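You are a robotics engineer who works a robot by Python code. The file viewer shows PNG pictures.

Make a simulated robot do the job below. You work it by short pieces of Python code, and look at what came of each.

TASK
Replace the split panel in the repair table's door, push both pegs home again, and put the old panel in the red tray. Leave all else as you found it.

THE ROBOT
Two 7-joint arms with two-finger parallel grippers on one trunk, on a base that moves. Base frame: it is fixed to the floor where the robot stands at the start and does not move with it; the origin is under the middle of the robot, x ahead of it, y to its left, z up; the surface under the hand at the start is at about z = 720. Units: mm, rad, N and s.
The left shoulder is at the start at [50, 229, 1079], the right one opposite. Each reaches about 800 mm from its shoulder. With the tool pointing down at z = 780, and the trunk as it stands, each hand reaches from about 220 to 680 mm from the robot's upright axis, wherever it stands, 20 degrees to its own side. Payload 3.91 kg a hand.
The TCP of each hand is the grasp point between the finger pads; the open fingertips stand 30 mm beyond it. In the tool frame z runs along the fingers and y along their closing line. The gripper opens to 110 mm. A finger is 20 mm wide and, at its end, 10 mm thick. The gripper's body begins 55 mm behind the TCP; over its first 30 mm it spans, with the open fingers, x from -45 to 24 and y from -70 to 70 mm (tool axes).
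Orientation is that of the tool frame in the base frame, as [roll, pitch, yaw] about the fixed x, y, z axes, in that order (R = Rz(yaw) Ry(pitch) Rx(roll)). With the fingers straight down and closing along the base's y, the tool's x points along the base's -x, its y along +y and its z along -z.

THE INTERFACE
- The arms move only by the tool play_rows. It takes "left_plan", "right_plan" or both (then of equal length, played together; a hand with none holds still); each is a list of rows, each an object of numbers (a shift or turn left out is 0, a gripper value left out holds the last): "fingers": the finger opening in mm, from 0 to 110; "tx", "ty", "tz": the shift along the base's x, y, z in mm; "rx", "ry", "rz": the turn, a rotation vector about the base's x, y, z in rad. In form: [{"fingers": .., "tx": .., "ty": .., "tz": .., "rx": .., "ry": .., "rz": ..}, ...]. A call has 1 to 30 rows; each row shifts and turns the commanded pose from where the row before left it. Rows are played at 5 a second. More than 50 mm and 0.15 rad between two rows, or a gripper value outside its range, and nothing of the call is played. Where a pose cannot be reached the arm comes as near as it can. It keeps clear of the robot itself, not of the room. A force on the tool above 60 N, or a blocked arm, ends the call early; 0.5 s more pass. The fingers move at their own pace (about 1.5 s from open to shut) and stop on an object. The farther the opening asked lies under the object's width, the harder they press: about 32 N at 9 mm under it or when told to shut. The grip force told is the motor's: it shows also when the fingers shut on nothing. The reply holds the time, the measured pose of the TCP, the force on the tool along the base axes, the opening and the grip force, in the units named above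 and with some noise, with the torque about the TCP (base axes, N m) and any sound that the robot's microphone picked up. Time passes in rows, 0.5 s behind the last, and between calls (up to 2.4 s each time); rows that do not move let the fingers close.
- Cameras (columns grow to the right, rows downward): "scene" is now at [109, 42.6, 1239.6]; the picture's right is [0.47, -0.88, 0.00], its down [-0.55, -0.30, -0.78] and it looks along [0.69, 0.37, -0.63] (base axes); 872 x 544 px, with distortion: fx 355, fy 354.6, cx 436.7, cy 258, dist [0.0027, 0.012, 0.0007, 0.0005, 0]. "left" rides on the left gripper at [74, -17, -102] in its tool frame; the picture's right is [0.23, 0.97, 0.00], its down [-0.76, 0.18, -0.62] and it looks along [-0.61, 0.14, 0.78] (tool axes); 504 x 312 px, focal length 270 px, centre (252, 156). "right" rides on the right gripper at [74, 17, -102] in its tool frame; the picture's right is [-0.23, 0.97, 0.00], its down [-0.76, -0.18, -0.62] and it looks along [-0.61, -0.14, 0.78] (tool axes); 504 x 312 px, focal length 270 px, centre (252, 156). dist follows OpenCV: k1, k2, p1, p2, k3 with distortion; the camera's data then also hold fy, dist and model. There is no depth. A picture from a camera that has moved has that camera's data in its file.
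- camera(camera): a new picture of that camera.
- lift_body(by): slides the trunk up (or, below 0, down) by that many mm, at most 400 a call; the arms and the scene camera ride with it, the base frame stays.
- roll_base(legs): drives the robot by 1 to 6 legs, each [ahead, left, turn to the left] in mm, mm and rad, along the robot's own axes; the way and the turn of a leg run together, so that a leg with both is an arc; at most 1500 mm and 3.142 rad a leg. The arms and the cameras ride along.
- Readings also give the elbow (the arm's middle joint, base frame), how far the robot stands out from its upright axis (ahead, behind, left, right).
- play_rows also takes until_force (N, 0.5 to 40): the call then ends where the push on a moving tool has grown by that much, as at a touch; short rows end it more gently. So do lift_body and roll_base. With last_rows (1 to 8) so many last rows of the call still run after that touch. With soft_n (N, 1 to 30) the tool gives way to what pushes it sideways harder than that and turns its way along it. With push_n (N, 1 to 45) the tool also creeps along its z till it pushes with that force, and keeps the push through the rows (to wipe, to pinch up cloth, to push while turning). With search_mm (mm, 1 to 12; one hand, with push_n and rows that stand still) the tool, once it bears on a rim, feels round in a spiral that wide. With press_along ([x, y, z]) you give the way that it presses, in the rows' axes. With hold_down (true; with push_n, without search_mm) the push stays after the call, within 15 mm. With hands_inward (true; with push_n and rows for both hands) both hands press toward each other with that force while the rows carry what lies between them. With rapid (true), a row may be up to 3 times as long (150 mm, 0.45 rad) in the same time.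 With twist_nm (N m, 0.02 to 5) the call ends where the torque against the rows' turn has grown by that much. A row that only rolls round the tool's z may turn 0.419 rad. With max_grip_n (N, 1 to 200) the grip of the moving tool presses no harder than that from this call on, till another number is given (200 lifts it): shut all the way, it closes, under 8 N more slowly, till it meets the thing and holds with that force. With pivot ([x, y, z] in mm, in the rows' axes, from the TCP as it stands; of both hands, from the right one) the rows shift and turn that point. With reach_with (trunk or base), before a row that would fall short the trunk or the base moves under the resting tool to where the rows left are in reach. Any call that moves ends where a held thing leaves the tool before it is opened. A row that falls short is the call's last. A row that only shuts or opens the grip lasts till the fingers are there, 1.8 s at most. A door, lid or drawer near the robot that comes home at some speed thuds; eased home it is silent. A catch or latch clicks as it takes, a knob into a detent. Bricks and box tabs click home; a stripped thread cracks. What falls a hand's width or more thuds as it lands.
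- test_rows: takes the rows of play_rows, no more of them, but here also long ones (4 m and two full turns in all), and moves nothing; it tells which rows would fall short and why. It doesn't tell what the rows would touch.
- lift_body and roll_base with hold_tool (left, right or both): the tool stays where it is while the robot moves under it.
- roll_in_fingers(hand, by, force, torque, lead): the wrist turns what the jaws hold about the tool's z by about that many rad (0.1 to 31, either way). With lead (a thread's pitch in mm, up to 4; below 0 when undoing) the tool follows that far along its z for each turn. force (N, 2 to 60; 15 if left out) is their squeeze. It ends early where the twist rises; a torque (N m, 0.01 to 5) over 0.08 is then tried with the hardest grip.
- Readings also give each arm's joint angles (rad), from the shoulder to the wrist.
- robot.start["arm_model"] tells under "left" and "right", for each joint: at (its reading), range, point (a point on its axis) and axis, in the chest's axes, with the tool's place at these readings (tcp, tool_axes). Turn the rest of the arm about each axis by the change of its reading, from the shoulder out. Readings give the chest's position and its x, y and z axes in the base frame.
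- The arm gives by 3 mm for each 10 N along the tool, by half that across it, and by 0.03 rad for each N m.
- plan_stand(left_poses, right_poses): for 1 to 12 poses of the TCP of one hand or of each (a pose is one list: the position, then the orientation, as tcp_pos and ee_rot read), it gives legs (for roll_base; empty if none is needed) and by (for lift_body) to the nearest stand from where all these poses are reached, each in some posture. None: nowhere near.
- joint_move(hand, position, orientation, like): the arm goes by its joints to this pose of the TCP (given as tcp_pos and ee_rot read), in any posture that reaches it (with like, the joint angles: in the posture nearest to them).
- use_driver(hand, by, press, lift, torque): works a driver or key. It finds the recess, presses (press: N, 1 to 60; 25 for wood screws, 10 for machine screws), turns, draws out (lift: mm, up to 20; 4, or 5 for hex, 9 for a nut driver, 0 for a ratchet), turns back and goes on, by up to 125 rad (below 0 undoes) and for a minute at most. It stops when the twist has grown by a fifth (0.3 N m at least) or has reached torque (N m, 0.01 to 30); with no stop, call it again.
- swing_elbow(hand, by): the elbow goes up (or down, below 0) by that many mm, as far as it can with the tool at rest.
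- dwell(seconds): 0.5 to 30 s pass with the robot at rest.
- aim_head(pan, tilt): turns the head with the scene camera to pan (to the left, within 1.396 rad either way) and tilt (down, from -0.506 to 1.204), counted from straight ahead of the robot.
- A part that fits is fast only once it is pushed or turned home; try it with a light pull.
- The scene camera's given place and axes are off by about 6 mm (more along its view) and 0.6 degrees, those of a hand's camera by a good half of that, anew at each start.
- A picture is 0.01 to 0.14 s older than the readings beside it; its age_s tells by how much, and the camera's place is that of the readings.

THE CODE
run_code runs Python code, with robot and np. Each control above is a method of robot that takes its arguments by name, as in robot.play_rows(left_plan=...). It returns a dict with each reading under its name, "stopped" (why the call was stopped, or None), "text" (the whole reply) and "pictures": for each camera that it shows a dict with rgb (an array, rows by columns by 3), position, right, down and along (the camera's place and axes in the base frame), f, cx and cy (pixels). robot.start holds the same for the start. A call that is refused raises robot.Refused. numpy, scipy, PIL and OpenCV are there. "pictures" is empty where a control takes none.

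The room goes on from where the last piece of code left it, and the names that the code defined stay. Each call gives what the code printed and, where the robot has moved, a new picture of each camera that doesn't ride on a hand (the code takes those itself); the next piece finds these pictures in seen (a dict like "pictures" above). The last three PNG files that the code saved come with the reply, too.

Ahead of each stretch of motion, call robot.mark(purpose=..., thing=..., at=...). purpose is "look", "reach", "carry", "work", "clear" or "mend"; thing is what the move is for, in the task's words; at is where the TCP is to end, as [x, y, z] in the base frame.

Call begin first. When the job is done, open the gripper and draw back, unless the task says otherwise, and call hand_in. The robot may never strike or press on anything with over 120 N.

Request:
begin()

```text
The code runs in /workdir/runs/start0.
time: 0.0
left_tcp_pos: [343.4, 351.2, 1037.9]
left_ee_rot: [-3.141, 0.0, -3.14]
left_force: [-1.1, 0.0, 0.2]
left_ft_torque: [0.01, 0.03, -0.02]
left_opening: 109.9
left_grip_force: 0.1
left_joint angles: [-0.124, 2.021, 0.396, 2.051, 2.08, -1.576, 0.6]
left_elbow: [86.1, 503.1, 1216.5]
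right_tcp_pos: [464.8, 7.8, 1067.3]
right_ee_rot: [3.141, 0.001, -3.141]
right_force: [0.8, 0.4, -1.4]
right_ft_torque: [0.0, -0.01, 0.0]
right_opening: 110.1
right_grip_force: 0.0
right_joint angles: [1.784, 0.129, -1.281, 1.306, -1.44, 1.927, -1.911]
right_elbow: [351.8, -250.6, 1148.1]
trunk travel left (down, up): [-299.0, 204.0]
robot x, y, heading: [-3.4, -1.0, 0.001]
stands out: [509.0, 295.0, 578.0, 317.0]
chest position: [-0.8, -0.3, 1078.7]
chest axes: [[1.0, 0.0, 0.0], [0.0, 1.0, 0.0], [0.0, 0.0, 1.0]]
head pan, tilt: [0.492, 0.677]
at 0 s; pictures: scene
```

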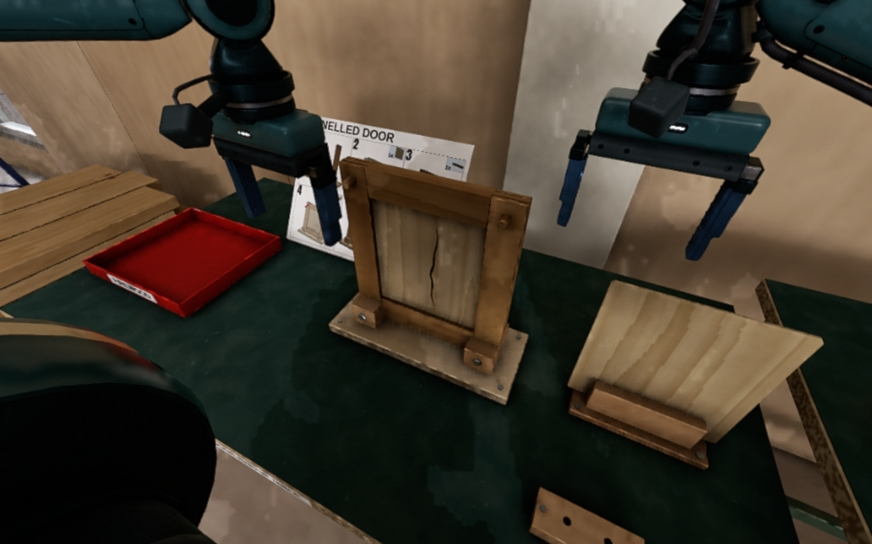

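```python
from PIL import Image
import cv2, json
print(robot.start.keys())
print(robot.start['arm_model'])
def save(p,name,s=2):
    im=Image.fromarray(p['rgb']); im=im.resize((im.width*s,im.height*s),Image.LANCZOS); im.save(name)
P0={}
for c in ['scene','left','right']:
    r=robot.camera(camera=c); p=r['pictures'][c]; P0[c]=p
    print(c,{k:v for k,v in p.items() if k!='rgb'})
    save(p,c+'0.png',2 if c=='scene' else 3)
```

```text
dict_keys(['stopped', 'text', 'time', 'left_tcp_pos', 'left_ee_rot', 'left_force', 'left_ft_torque', 'left_opening', 'left_grip_force', 'left_joint angles', 'left_elbow', 'right_tcp_pos', 'right_ee_rot', 'right_force', 'right_ft_torque', 'right_opening', 'right_grip_force', 'right_joint angles', 'right_elbow', 'trunk travel left (down, up)', 'robot x, y, heading', 'stands out', 'chest position', 'chest axes', 'head pan, tilt', 'pictures', 'arm_model'])
{'left': {'at': [-0.12444, 2.02039, 0.39549, 2.05024, 2.08096, -1.57551, 0.60074], 'range': [[-1.15192, 2.96706], [-0.40143, 2.56563], [-2.56563, 2.56563], [0.03491, 2.51327], [-2.86234, 2.86234], [-2.00713, 2.00713], [-3.00197, 3.00197]], 'point': [[50.0, 164.6, 0.0], [50.0, 229.0, 0.0], [55.0, 312.8, 40.1], [85.9, 504.8, 138.3], [175.0, 465.1, 148.5], [343.4, 350.1, 149.5], [343.5, 350.1, 94.5]], 'axis': [[0.0, -1.0, 0.0], [0.9923, 0.0, -0.1242], [-0.054, -0.9006, -0.4313], [0.2791, 0.4011, -0.8725], [-0.8258, 0.564, -0.0049], [-0.564, -0.8258, -0.0004], [-0.0004, -0.0002, 1.0]], 'slides': [False, False, False, False, False, False, False], 'tcp': [343.5, 350.1, -40.5], 'tool_axes': [[-1.0, -0.0015, -0.0004], [-0.0015, 1.0, 0.0002], [0.0004, 0.0002, -1.0]]}, 'right': {'at': [1.7839, 0.12898, -1.28194, 1.30481, -1.4399, 1.92737, -1.91114], 'range': [[-1.15192, 2.96706], [-0.40143, 2.56563],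 [-2.56563, 2.56563], [0.03491, 2.51327], [-2.86234, 2.86234], [-2.00713, 2.00713], [-3.00197, 3.00197]], 'point': [[50.0, -164.6, 0.0], [50.0, -229.0, 0.0], [140.1, -241.0, 19.5], [351.7, -249.8, 71.1], [400.1, -172.5, 107.0], [463.9, 7.7, 178.2], [463.9, 7.7, 123.2]], 'axis': [[0.0, -1.0, 0.0], [0.2115, 0.0, -0.9774], [0.9693, -0.1285, 0.2097], [-0.2385, -0.2826, 0.9291], [0.3129, 0.8834, 0.3489], [-0.9426, 0.3339, 0.0], [0.0, -0.0001, -1.0]], 'slides': [False, False, False, False, False, False, False], 'tcp': [463.9, 7.7, -11.8], 'tool_axes': [[-1.0, 0.0001, 0.0], [0.0001, 1.0, -0.0001], [0.0, -0.0001, -1.0]]}}
scene {'position': array([ 109. ,   42.6, 1239.6]), 'right': array([ 0.472 , -0.8816,  0.    ]), 'down': array([-0.5519, -0.2955, -0.7798]), 'along': array([ 0.6875,  0.3681, -0.626 ]), 'f': 355.0, 'cx': 436.7, 'cy': 258.0, 'fy': 354.6, 'dist': array([0.0027, 0.012 , 0.0007, 0.0005, 0.    ]), 'model': 'radial', 'age_s': 0.03}
left {'position': array([ 270. ,  331.7, 1139.3]), 'right': array([-2.281e-01,  9.736e-01, -4.000e-04]), 'down': array([0.7608, 0.1785, 0.6239]), 'along': array([ 0.6076,  0.142 , -0.7815]), 'f': 270.2, 'cx': 252.0, 'cy': 156.0, 'age_s': 0.023}
right {'position': array([ 390.2,   24.5, 1168.9]), 'right': array([ 2.266e-01,  9.740e-01, -2.000e-04]), 'down': array([ 0.7617, -0.1771,  0.6232]), 'along': array([ 0.6069, -0.1413, -0.7821]), 'f': 270.2, 'cx': 252.0, 'cy': 156.0, 'age_s': 0.03}
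at 0 s; pictures: scene0.png, left0.png, right0.png
```

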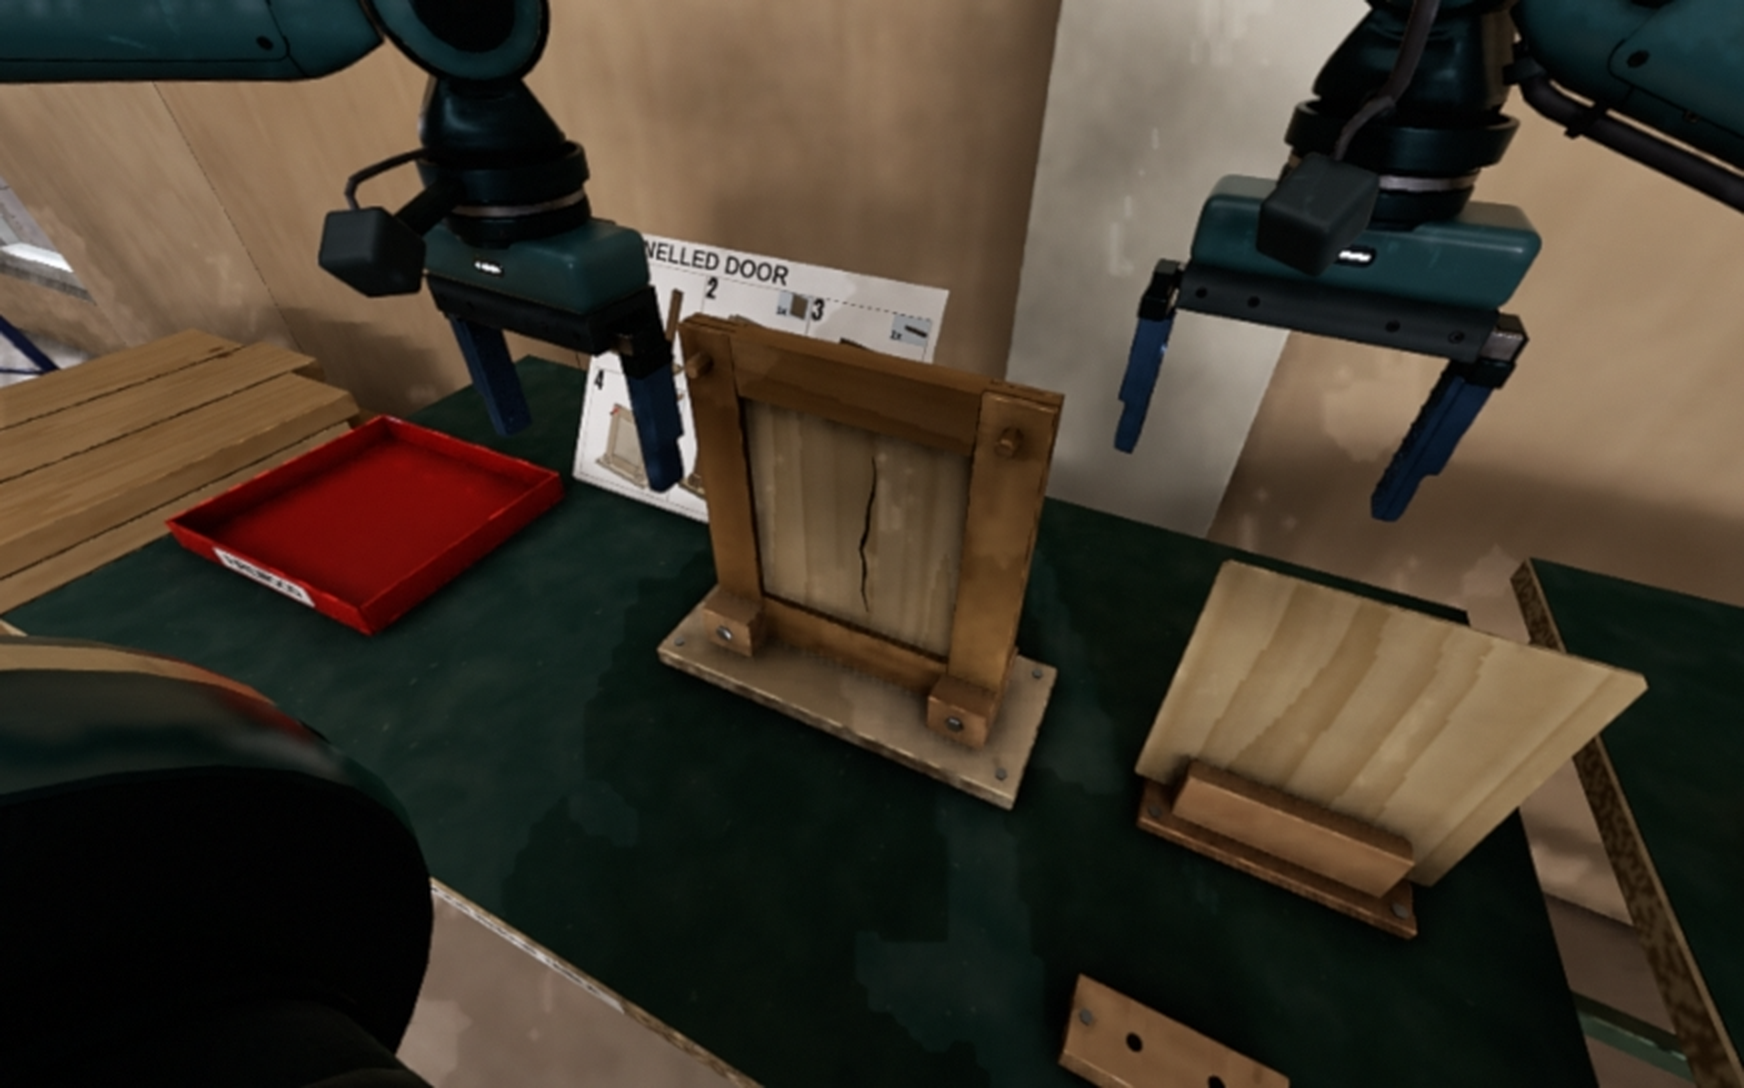

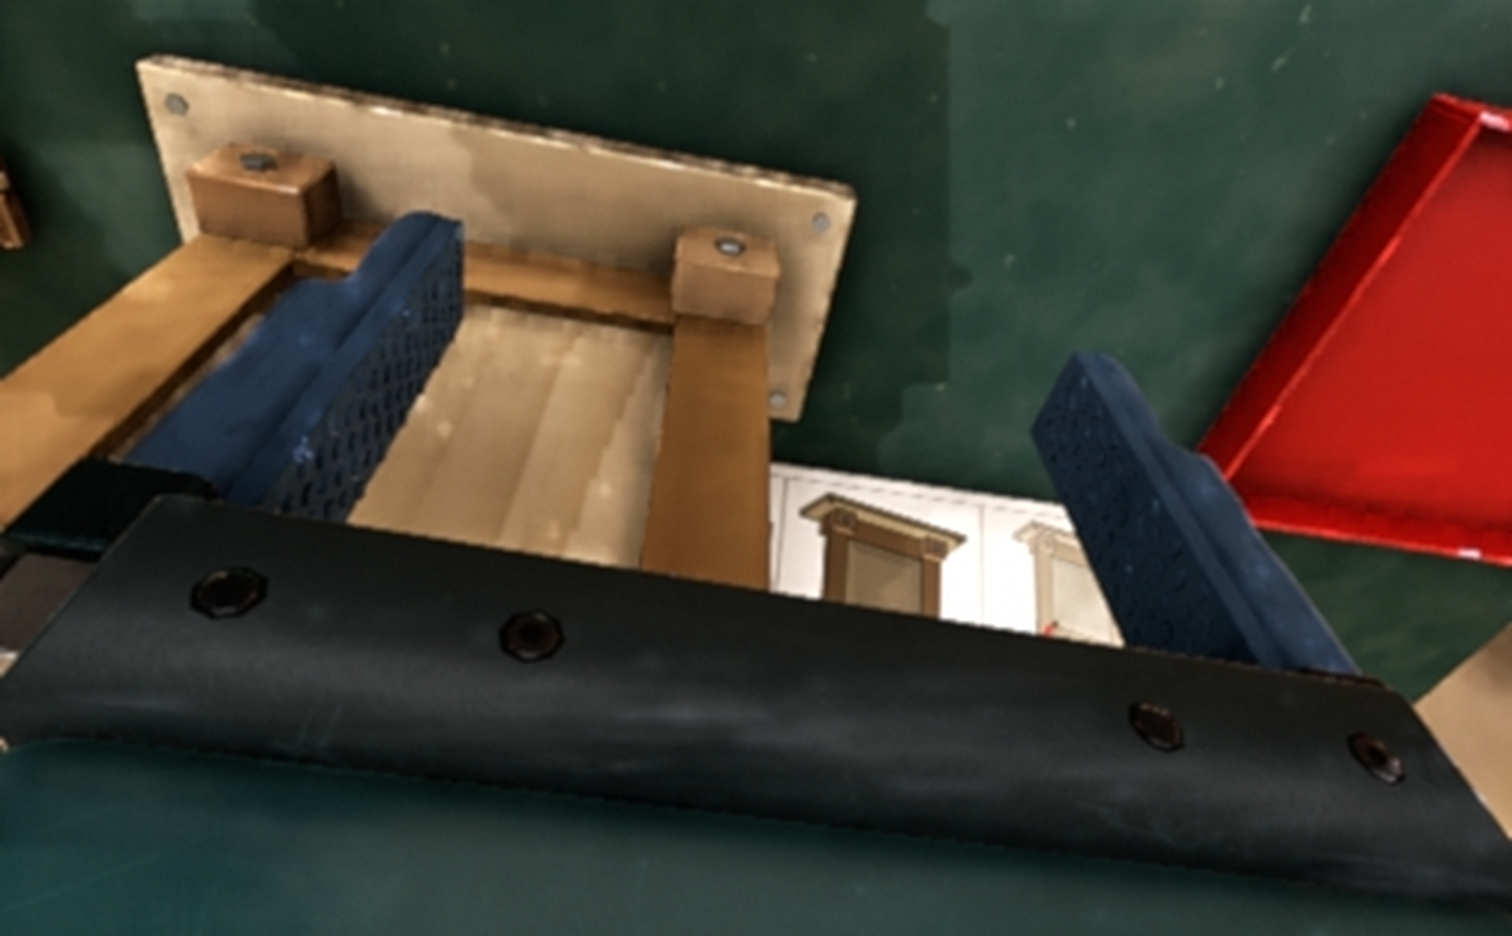

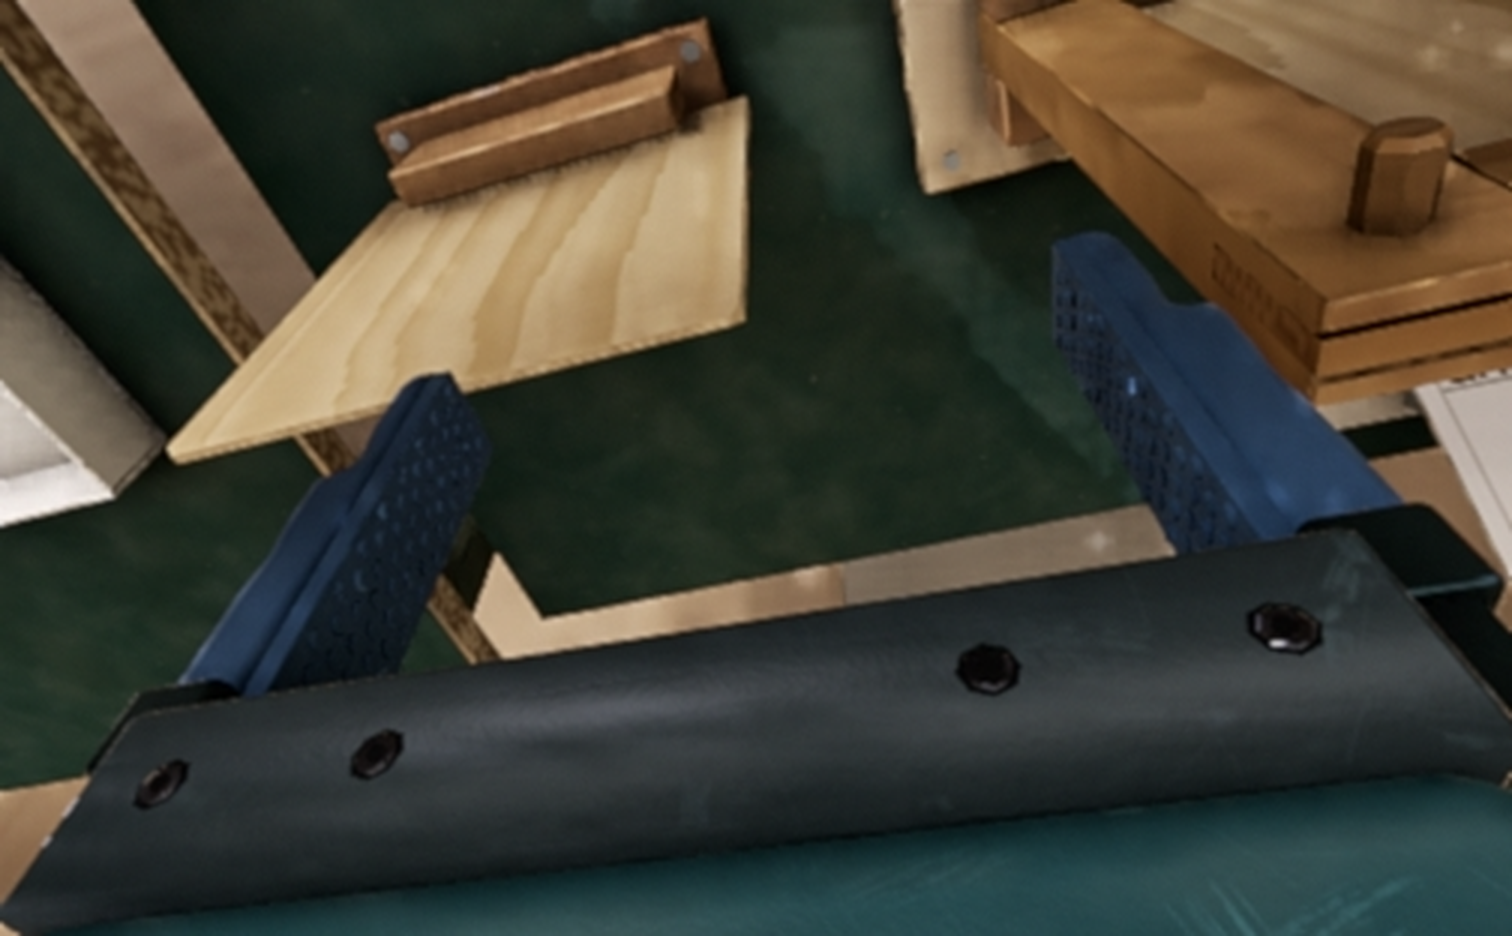

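```python
from scipy.spatial.transform import Rotation as Rot
from scipy.optimize import least_squares
np.set_printoptions(precision=2,suppress=True,linewidth=150)
def ray(p,u,v):
    fx=p['f']; fy=p.get('fy',fx)
    if 'dist' in p:
        K=np.array([[fx,0,p['cx']],[0,fy,p['cy']],[0,0,1.]])
        x,y=cv2.undistortPoints(np.array([[[u,v]]],float),K,np.array(p['dist'],float))[0,0]
    else: x=(u-p['cx'])/fx; y=(v-p['cy'])/fy
    d=x*np.array(p['right'])+y*np.array(p['down'])+np.array(p['along'])
    return np.array(p['position'],float),d/np.linalg.norm(d)
def onplane(p,u,v,ax,val):
    o,d=ray(p,u,v); return o+d*(val-o[ax])/d[ax]
def proj(p,X):
    X=np.atleast_2d(np.array(X,float))-p['position']
    R=np.array([p['right'],p['down'],p['along']]); c=X@R.T
    fx=p['f']; fy=p.get('fy',fx)
    K=np.array([[fx,0,p['cx']],[0,fy,p['cy']],[0,0,1.]])
    uv,_=cv2.projectPoints(c,np.zeros(3),np.zeros(3),K,np.array(p.get('dist',np.zeros(5)),float))
    return uv[:,0]
def tri(*obs):
    A=np.zeros((3,3));b=np.zeros(3);rs=[]
    for p,u,v in obs:
        o,d=ray(p,u,v); M=np.eye(3)-np.outer(d,d); A+=M;b+=M@o; rs.append((o,M))
    X=np.linalg.solve(A,b); return X,np.array([np.linalg.norm(M@(X-o)) for o,M in rs])
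from PIL import ImageDraw
def crop(p,box,name,s=6,grid=10,gamma=1.0,pts=None):
    a=p['rgb'].astype(float)/255
    a=(a**gamma*255).astype(np.uint8)
    x0,y0,x1,y1=box
    im=Image.fromarray(a).crop(box).resize(((x1-x0)*s,(y1-y0)*s),Image.BICUBIC)
    d=ImageDraw.Draw(im)
    if grid:
        for x in range((x0//grid+1)*grid,x1,grid):
            X=(x-x0+.5)*s; d.line([(X,0),(X,8)],fill=(0,255,255)); d.text((X+2,8),str(x),fill=(0,255,255))
        for y in range((y0//grid+1)*grid,y1,grid):
            Y=(y-y0+.5)*s; d.line([(0,Y),(8,Y)],fill=(0,255,255)); d.text((10,Y-4),str(y),fill=(0,255,255))
        for x in range((x0//grid+1)*grid,x1,grid):
            for y in range((y0//grid+1)*grid,y1,grid):
                X=(x-x0+.5)*s;Y=(y-y0+.5)*s; d.ellipse([X-1,Y-1,X+1,Y+1],fill=(0,255,255))
    if pts is not None:
        for u,v in pts:
            X=(u-x0+.5)*s;Y=(v-y0+.5)*s; d.ellipse([X-3,Y-3,X+3,Y+3],outline=(255,0,255))
    im.save(name)
def avgpic(c,n=6):
    ps=[robot.camera(camera=c)['pictures'][c] for i in range(n)]
    p=dict(ps[-1]); p['rgb']=np.mean([q['rgb'].astype(float) for q in ps],0).round().astype(np.uint8)
    for k in ['position','right','down','along']: p[k]=np.mean([q[k] for q in ps],0)
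    return p
for c in P0: P0[c]=avgpic(c); print(c,P0[c]['position'])
crop(P0['scene'],(275,105,555,290),'a.png',6,gamma=.7)
crop(P0['scene'],(310,260,560,420),'b.png',6,gamma=.7)
crop(P0['scene'],(510,260,850,544),'c.png',4,grid=20,gamma=.7)
```

```text
scene [ 109.    42.6 1239.6]
left [ 270.   331.7 1139.3]
right [ 390.2   24.5 1168.9]
at 0 s; pictures: a.png, b.png, c.png
```

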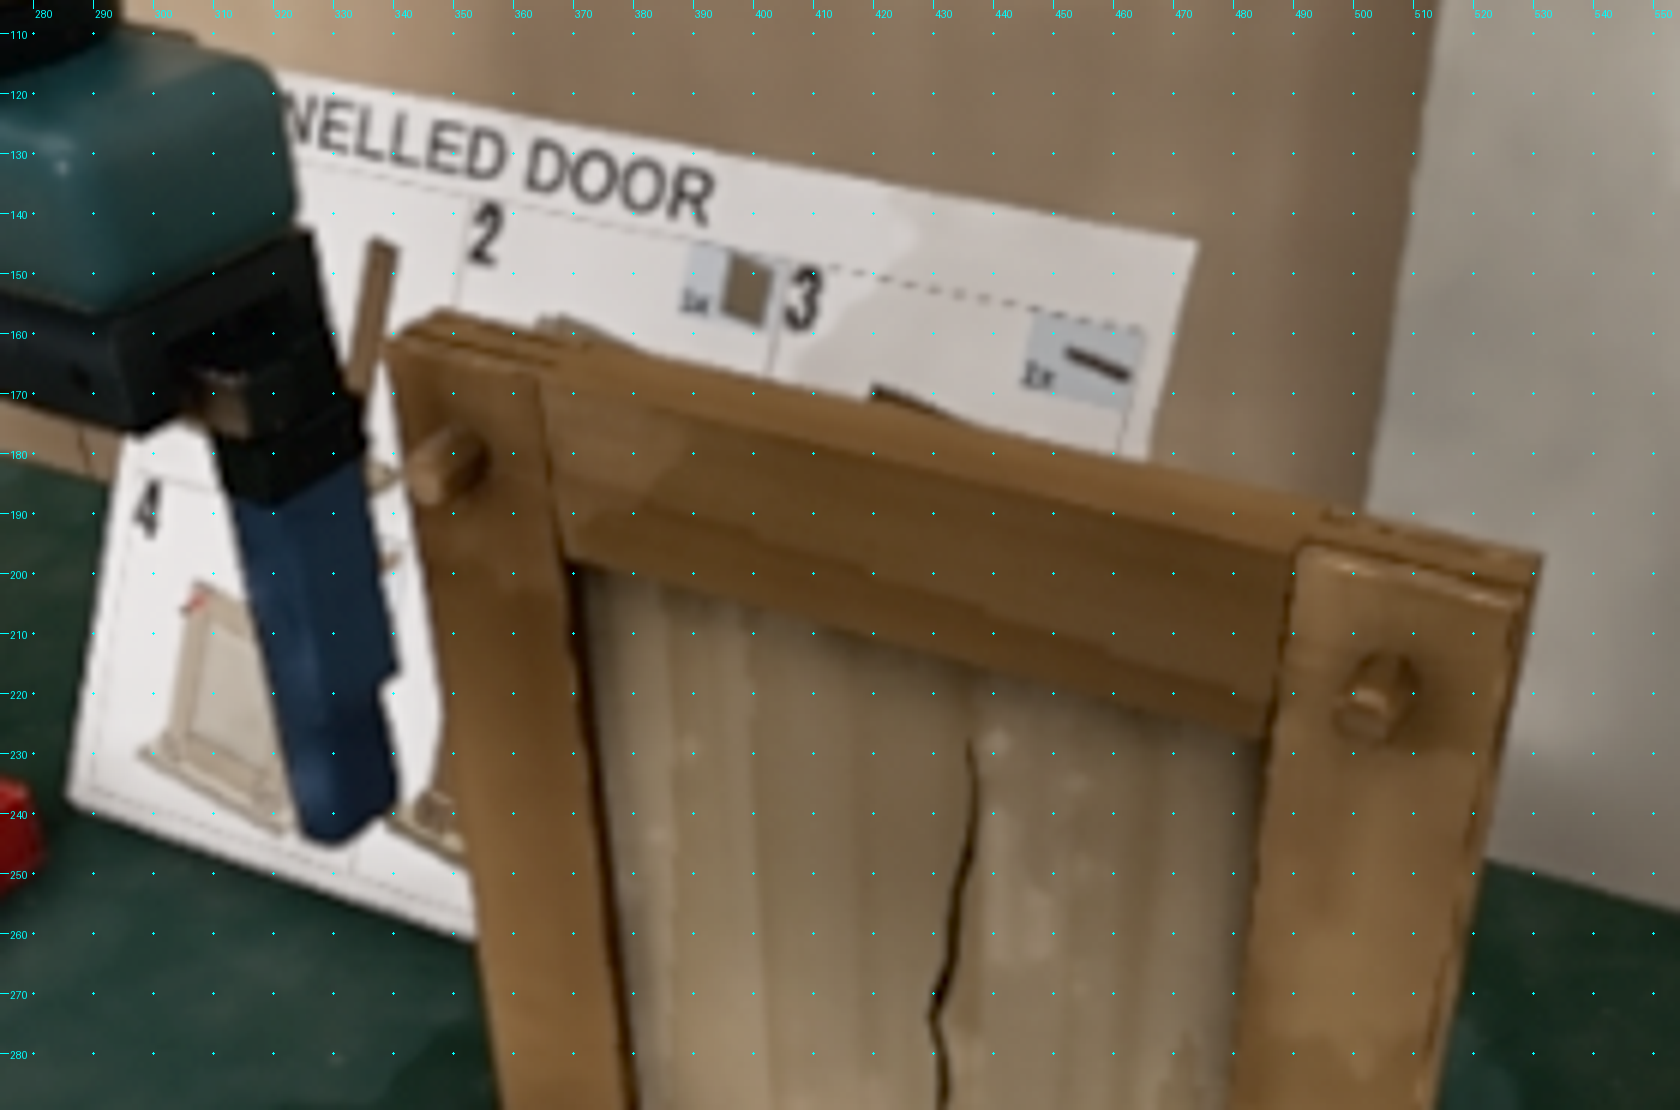

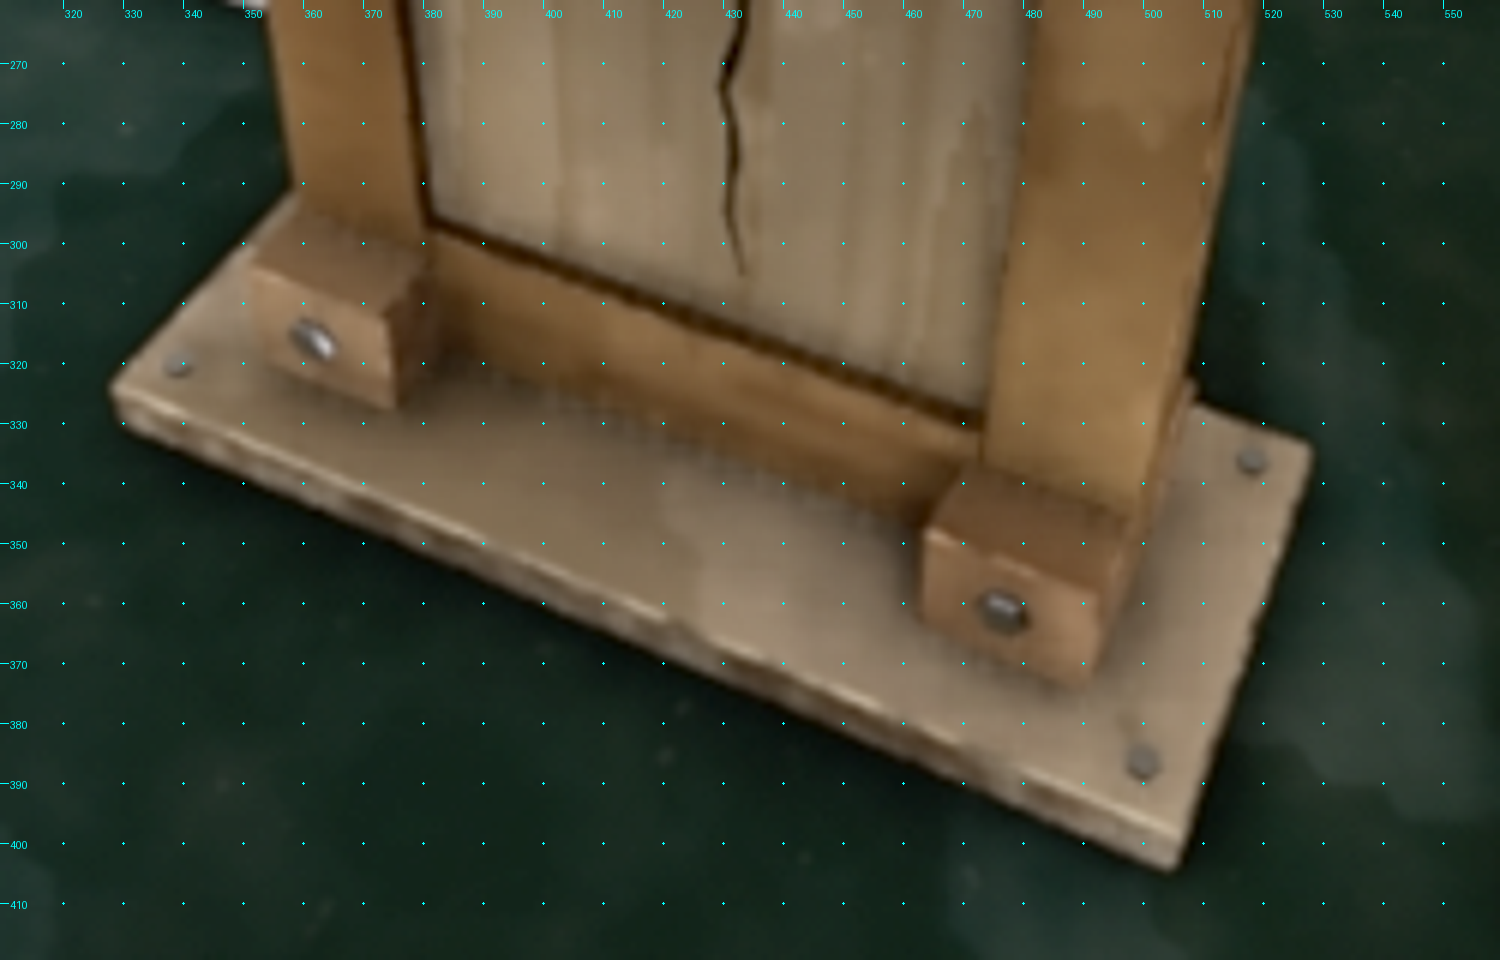

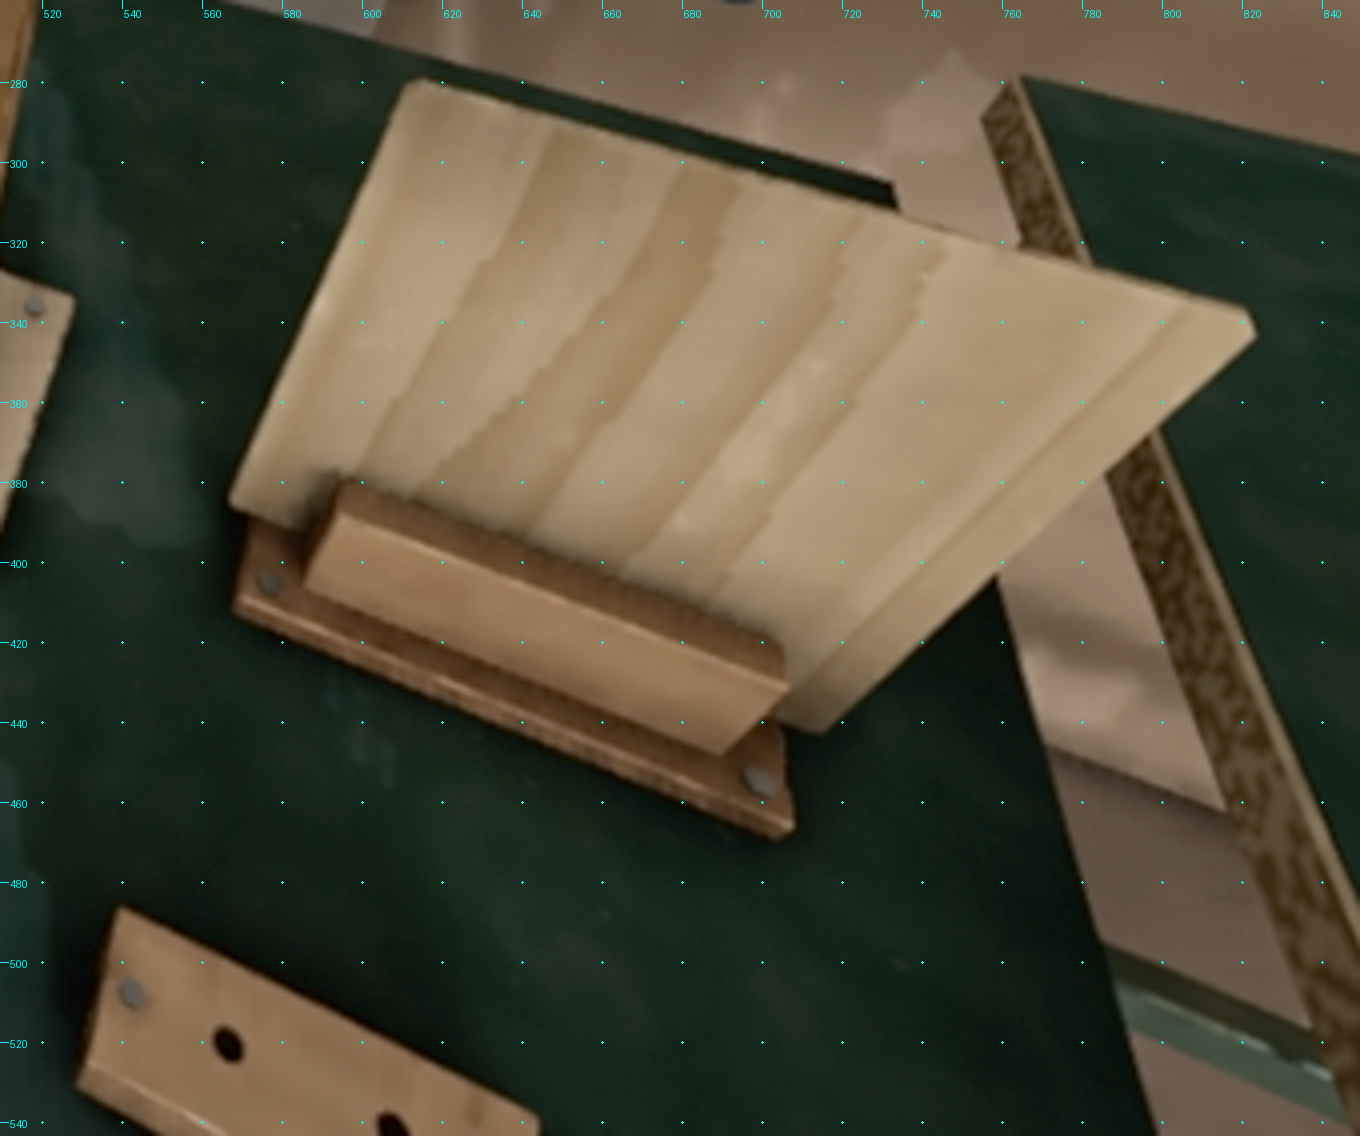

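```python
crop(P0['left'],(30,5,300,160),'a.png',6,gamma=.8)
crop(P0['right'],(290,0,504,150),'b.png',7,gamma=.8)
crop(P0['right'],(40,0,270,170),'c.png',6,gamma=.8)
```

```text
at 0 s; pictures: a.png, b.png, c.png
```

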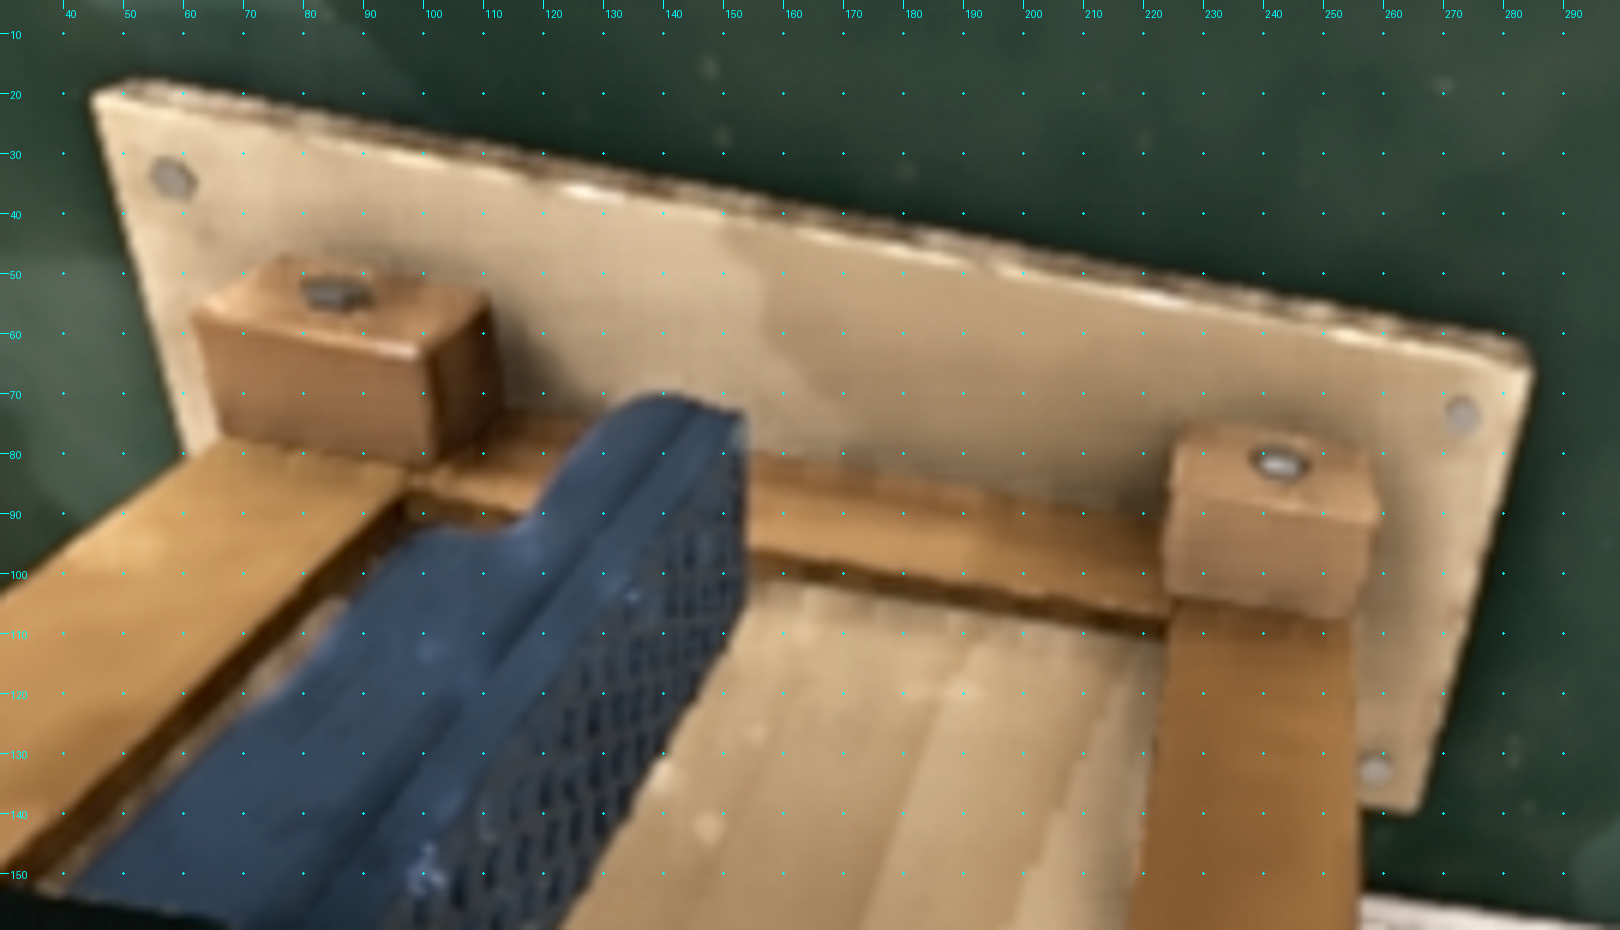

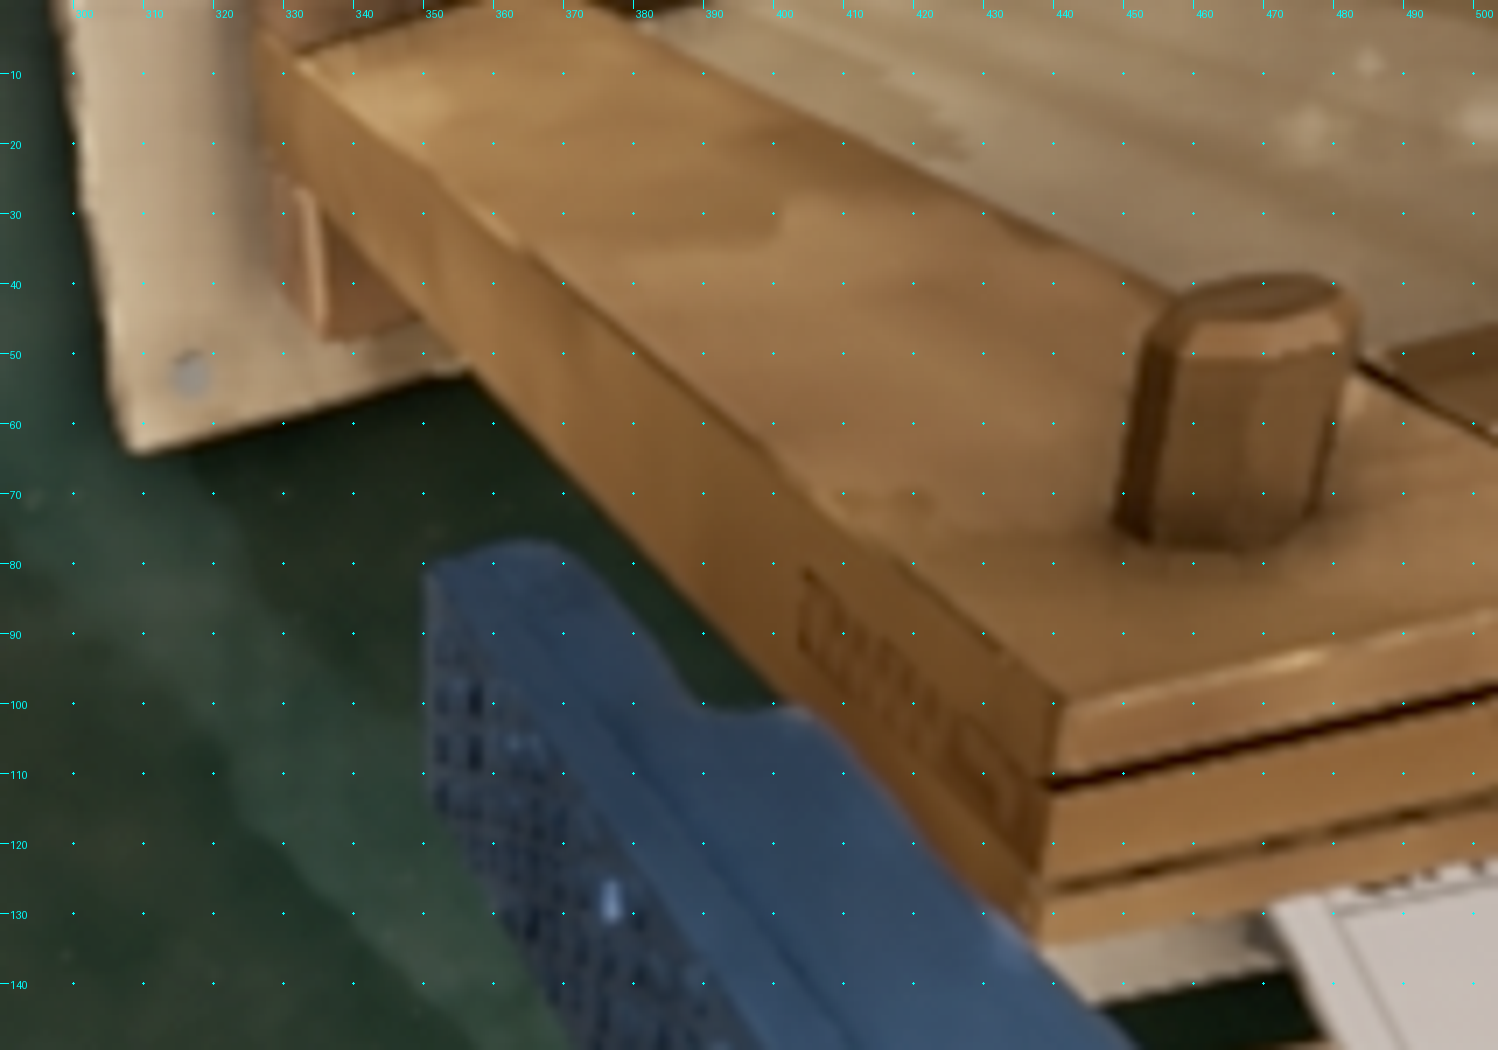

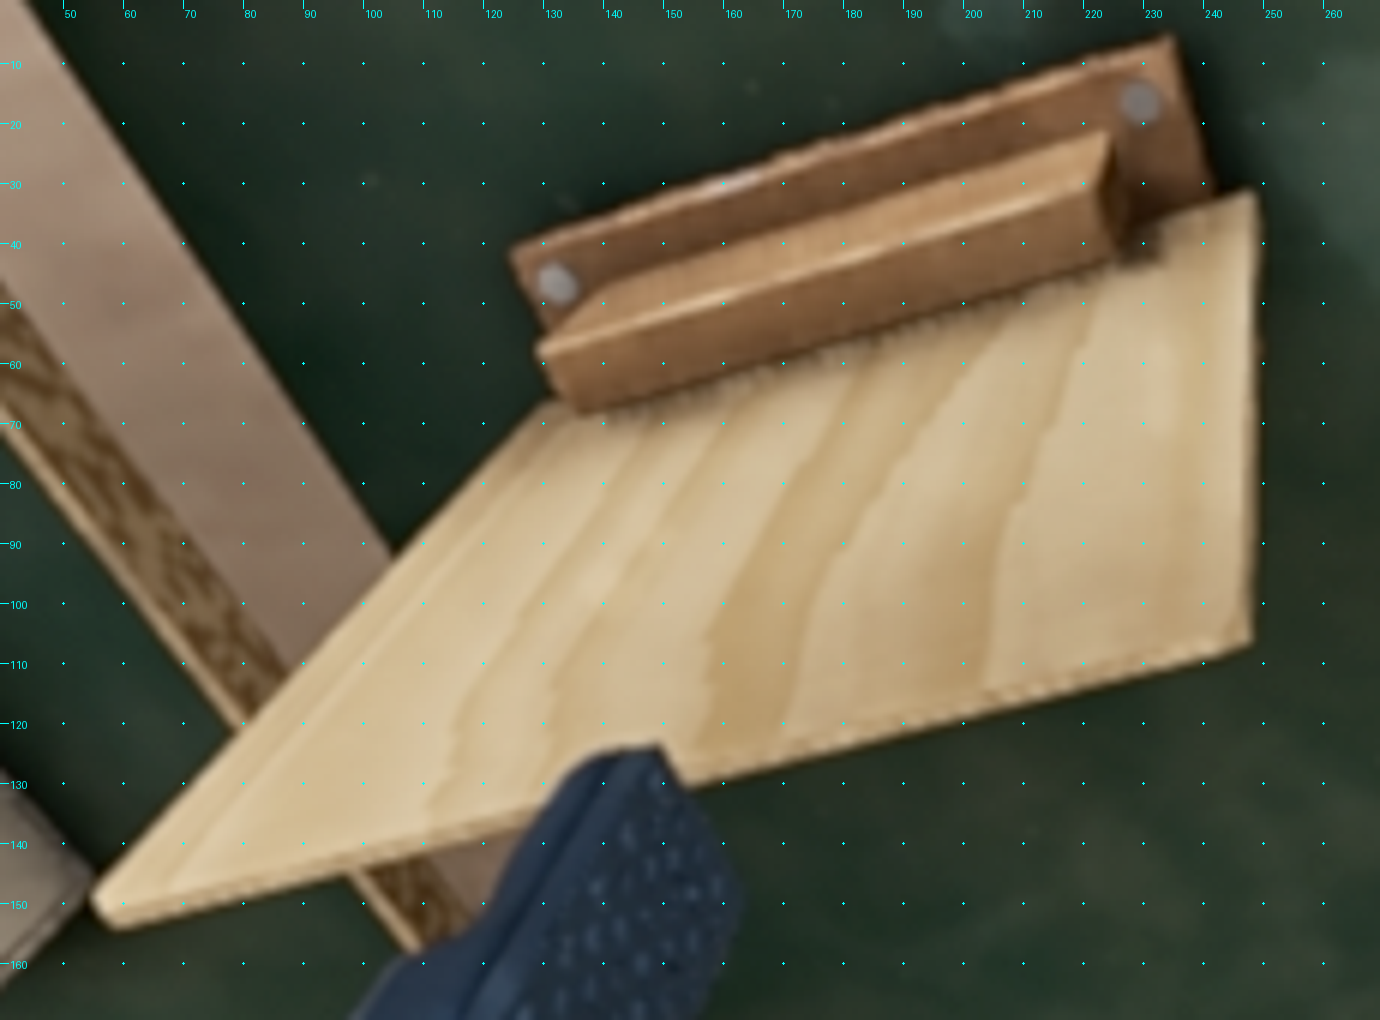

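```python
S,L,R_=P0['scene'],P0['left'],P0['right']
obs={
'screwFR':[(S,499.8,386.4),(L,58.2,34.3)],
'screwFL':[(S,339,320.2),(L,273,73.6)],
'boltR':[(S,476.6,361.3),(L,85.3,53.3)],
'boltL':[(S,361.5,316.2),(L,242.6,81.7)],
'plateFR':[(S,507,398.7),(L,44.7,20.7)],
'plateFL':[(S,327.5,323.7),(L,285,66.3)],
'inBL':[(S,380.3,298),(L,224.3,107.5)],
'inBR':[(S,473,331.5),(L,97.3,86.3)],
'screwBR':[(S,518,336.2),(R_,316.8,52.8)],
'plateBR':[(S,528.5,333.7),(R_,307.5,64.7)],
'topFR':[(S,528,205.8),(R_,441.3,100.5)],
'topBR':[(S,532,196.7),(R_,437.5,135)],
'pegR':[(S,502,224.3),(R_,468,41.8)],
'rackL':[(S,577,404.6),(R_,229.5,16.5)],
'rackR':[(S,699.4,454.5),(R_,132.4,46.8)],
'panTLb':[(S,613,278.7),(R_,248.2,106.7)],
'panTRb':[(S,821.3,336.7),(R_,58.3,154.7)],
'panTRf':[(S,824,343),(R_,54.3,149.3)],
'panBL':[(S,566.5,385),(R_,249,31)],
}
for k,o in obs.items(): print(k,*tri(*o))
for k,(u,v,z) in {'hole1':(566.6,520.5,745),'hole2':(607.5,541.5,745),'blk':(539,485.7,745),'blk2':(644,538.5,745),'tray1':(83,261,745),'tray2':(192,208,745),'tray3':(280,237,745),'tray4':(180,304,745),'tray4b':(185,317,720),'edge1':(216,440,720),'edge2':(370,540,720),'corner':(733,305,720),'redge':(798,540,720),'sheetBL':(285.5,238.5,720),'sheetB':(353,261,720)}.items():
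    print(k,onplane(S,u,v,2,z))
```

```text
screwFR [424.12  98.69 746.71] [4.14 4.14]
screwFL [407.55 398.   753.51] [4.57 4.57]
boltR [432.47 142.83 770.24] [3.73 3.73]
boltL [421.77 355.81 772.62] [4.45 4.45]
plateFR [411.59  82.54 743.48] [3.74 3.74]
plateFL [393.85 412.81 750.2 ] [5.08 5.08]
inBL [454.61 336.71 797.58] [4.1 4.1]
inBR [464.16 164.79 794.97] [3.47 3.47]
screwBR [559.56 103.94 704.61] [6.59 6.59]
plateBR [577.24  87.72 701.94] [7.39 7.39]
topFR [ 491.28  121.09 1019.07] [1.33 1.33]
topBR [ 519.23  124.33 1017.33] [0.95 0.95]
pegR [466.73 142.42 999.31] [2.04 2.04]
rackL [470.72 -21.79 710.53] [8.04 8.04]
rackR [ 475.04 -184.05  717.88] [9.01 9.01]
panTLb [509.44  -1.53 938.16] [5.52 5.52]
panTRb [ 507.22 -196.48  951.03] [8.28 8.28]
panTRf [ 501.97 -198.85  948.2 ] [8.27 8.27]
panBL [498.54   1.15 708.25] [6.84 6.84]
hole1 [296.34 -26.85 745.  ]
hole2 [298.71 -70.41 745.  ]
blk [316.02  10.47 745.  ]
blk2 [ 321.15 -105.37  745.  ]
tray1 [ 280.2  1007.89  745.  ]
tray2 [ 531.47 1015.81  745.  ]
tray3 [545.77 703.52 745.  ]
tray4 [297.24 699.64 745.  ]
tray4b [289.96 690.9  720.  ]
edge1 [167.28 429.69 720.  ]
edge2 [177.72 168.09 720.  ]
corner [ 826.66 -242.64  720.  ]
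redge [ 417.89 -264.97  720.  ]
sheetBL [569.67 719.73 720.  ]
sheetB [578.48 513.68 720.  ]
at 0 s; pictures: none, as the robot has not moved
```

```python
st=robot.start
def pose(r,h): return np.array(r[h+'_tcp_pos'],float), Rot.from_euler('xyz',r[h+'_ee_rot']).as_matrix()
def fpts(o=110):
    return np.array([[sx*10,sy*(o/2+t),30] for sy in(-1,1) for t in (0,10) for sx in (-1,1)],float)
pts=[]
for h in ['left','right']:
    t,Rm=pose(st,h); W=t+fpts()@Rm.T; uv=proj(S,W); pts+=list(uv); print(h,np.c_[fpts(),uv,proj(P0[h],W)])
crop(S,(210,130,360,260),'a.png',9,gamma=.6,pts=pts)
crop(S,(540,120,780,275),'b.png',7,gamma=.6,pts=pts)
t,Rm=pose(st,'right'); crop(R_,(100,60,430,200),'c.png',5,gamma=.6,pts=proj(R_,t+fpts()@Rm.T))
```

```text
left [[-10.   -55.    30.   342.24 232.53 154.46 110.87]
 [ 10.   -55.    30.   330.42 241.62 154.74  76.64]
 [-10.   -65.    30.   349.16 234.89 135.61 107.18]
 [ 10.   -65.    30.   337.47 244.14 134.19  72.26]
 [-10.    55.    30.   273.6  209.17 340.32 147.23]
 [ 10.    55.    30.   260.66 216.66 355.47 119.43]
 [-10.    65.    30.   267.96 207.25 355.48 150.2 ]
 [ 10.    65.    30.   254.94 214.62 371.69 122.89]]
right [[-10.   -55.    30.   697.26 239.93 168.86 148.04]
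 [ 10.   -55.    30.   697.92 251.07 154.18 120.36]
 [-10.   -65.    30.   709.52 242.82 153.71 150.99]
 [ 10.   -65.    30.   710.7  254.22 137.97 123.81]
 [-10.    55.    30.   579.45 211.88 354.63 111.81]
 [ 10.    55.    30.   575.7  220.73 354.74  77.76]
 [-10.    65.    30.   570.02 209.62 373.47 108.14]
 [ 10.    65.    30.   565.97 218.3  375.28  73.4 ]]
at 0 s; pictures: a.png, b.png, c.png
```

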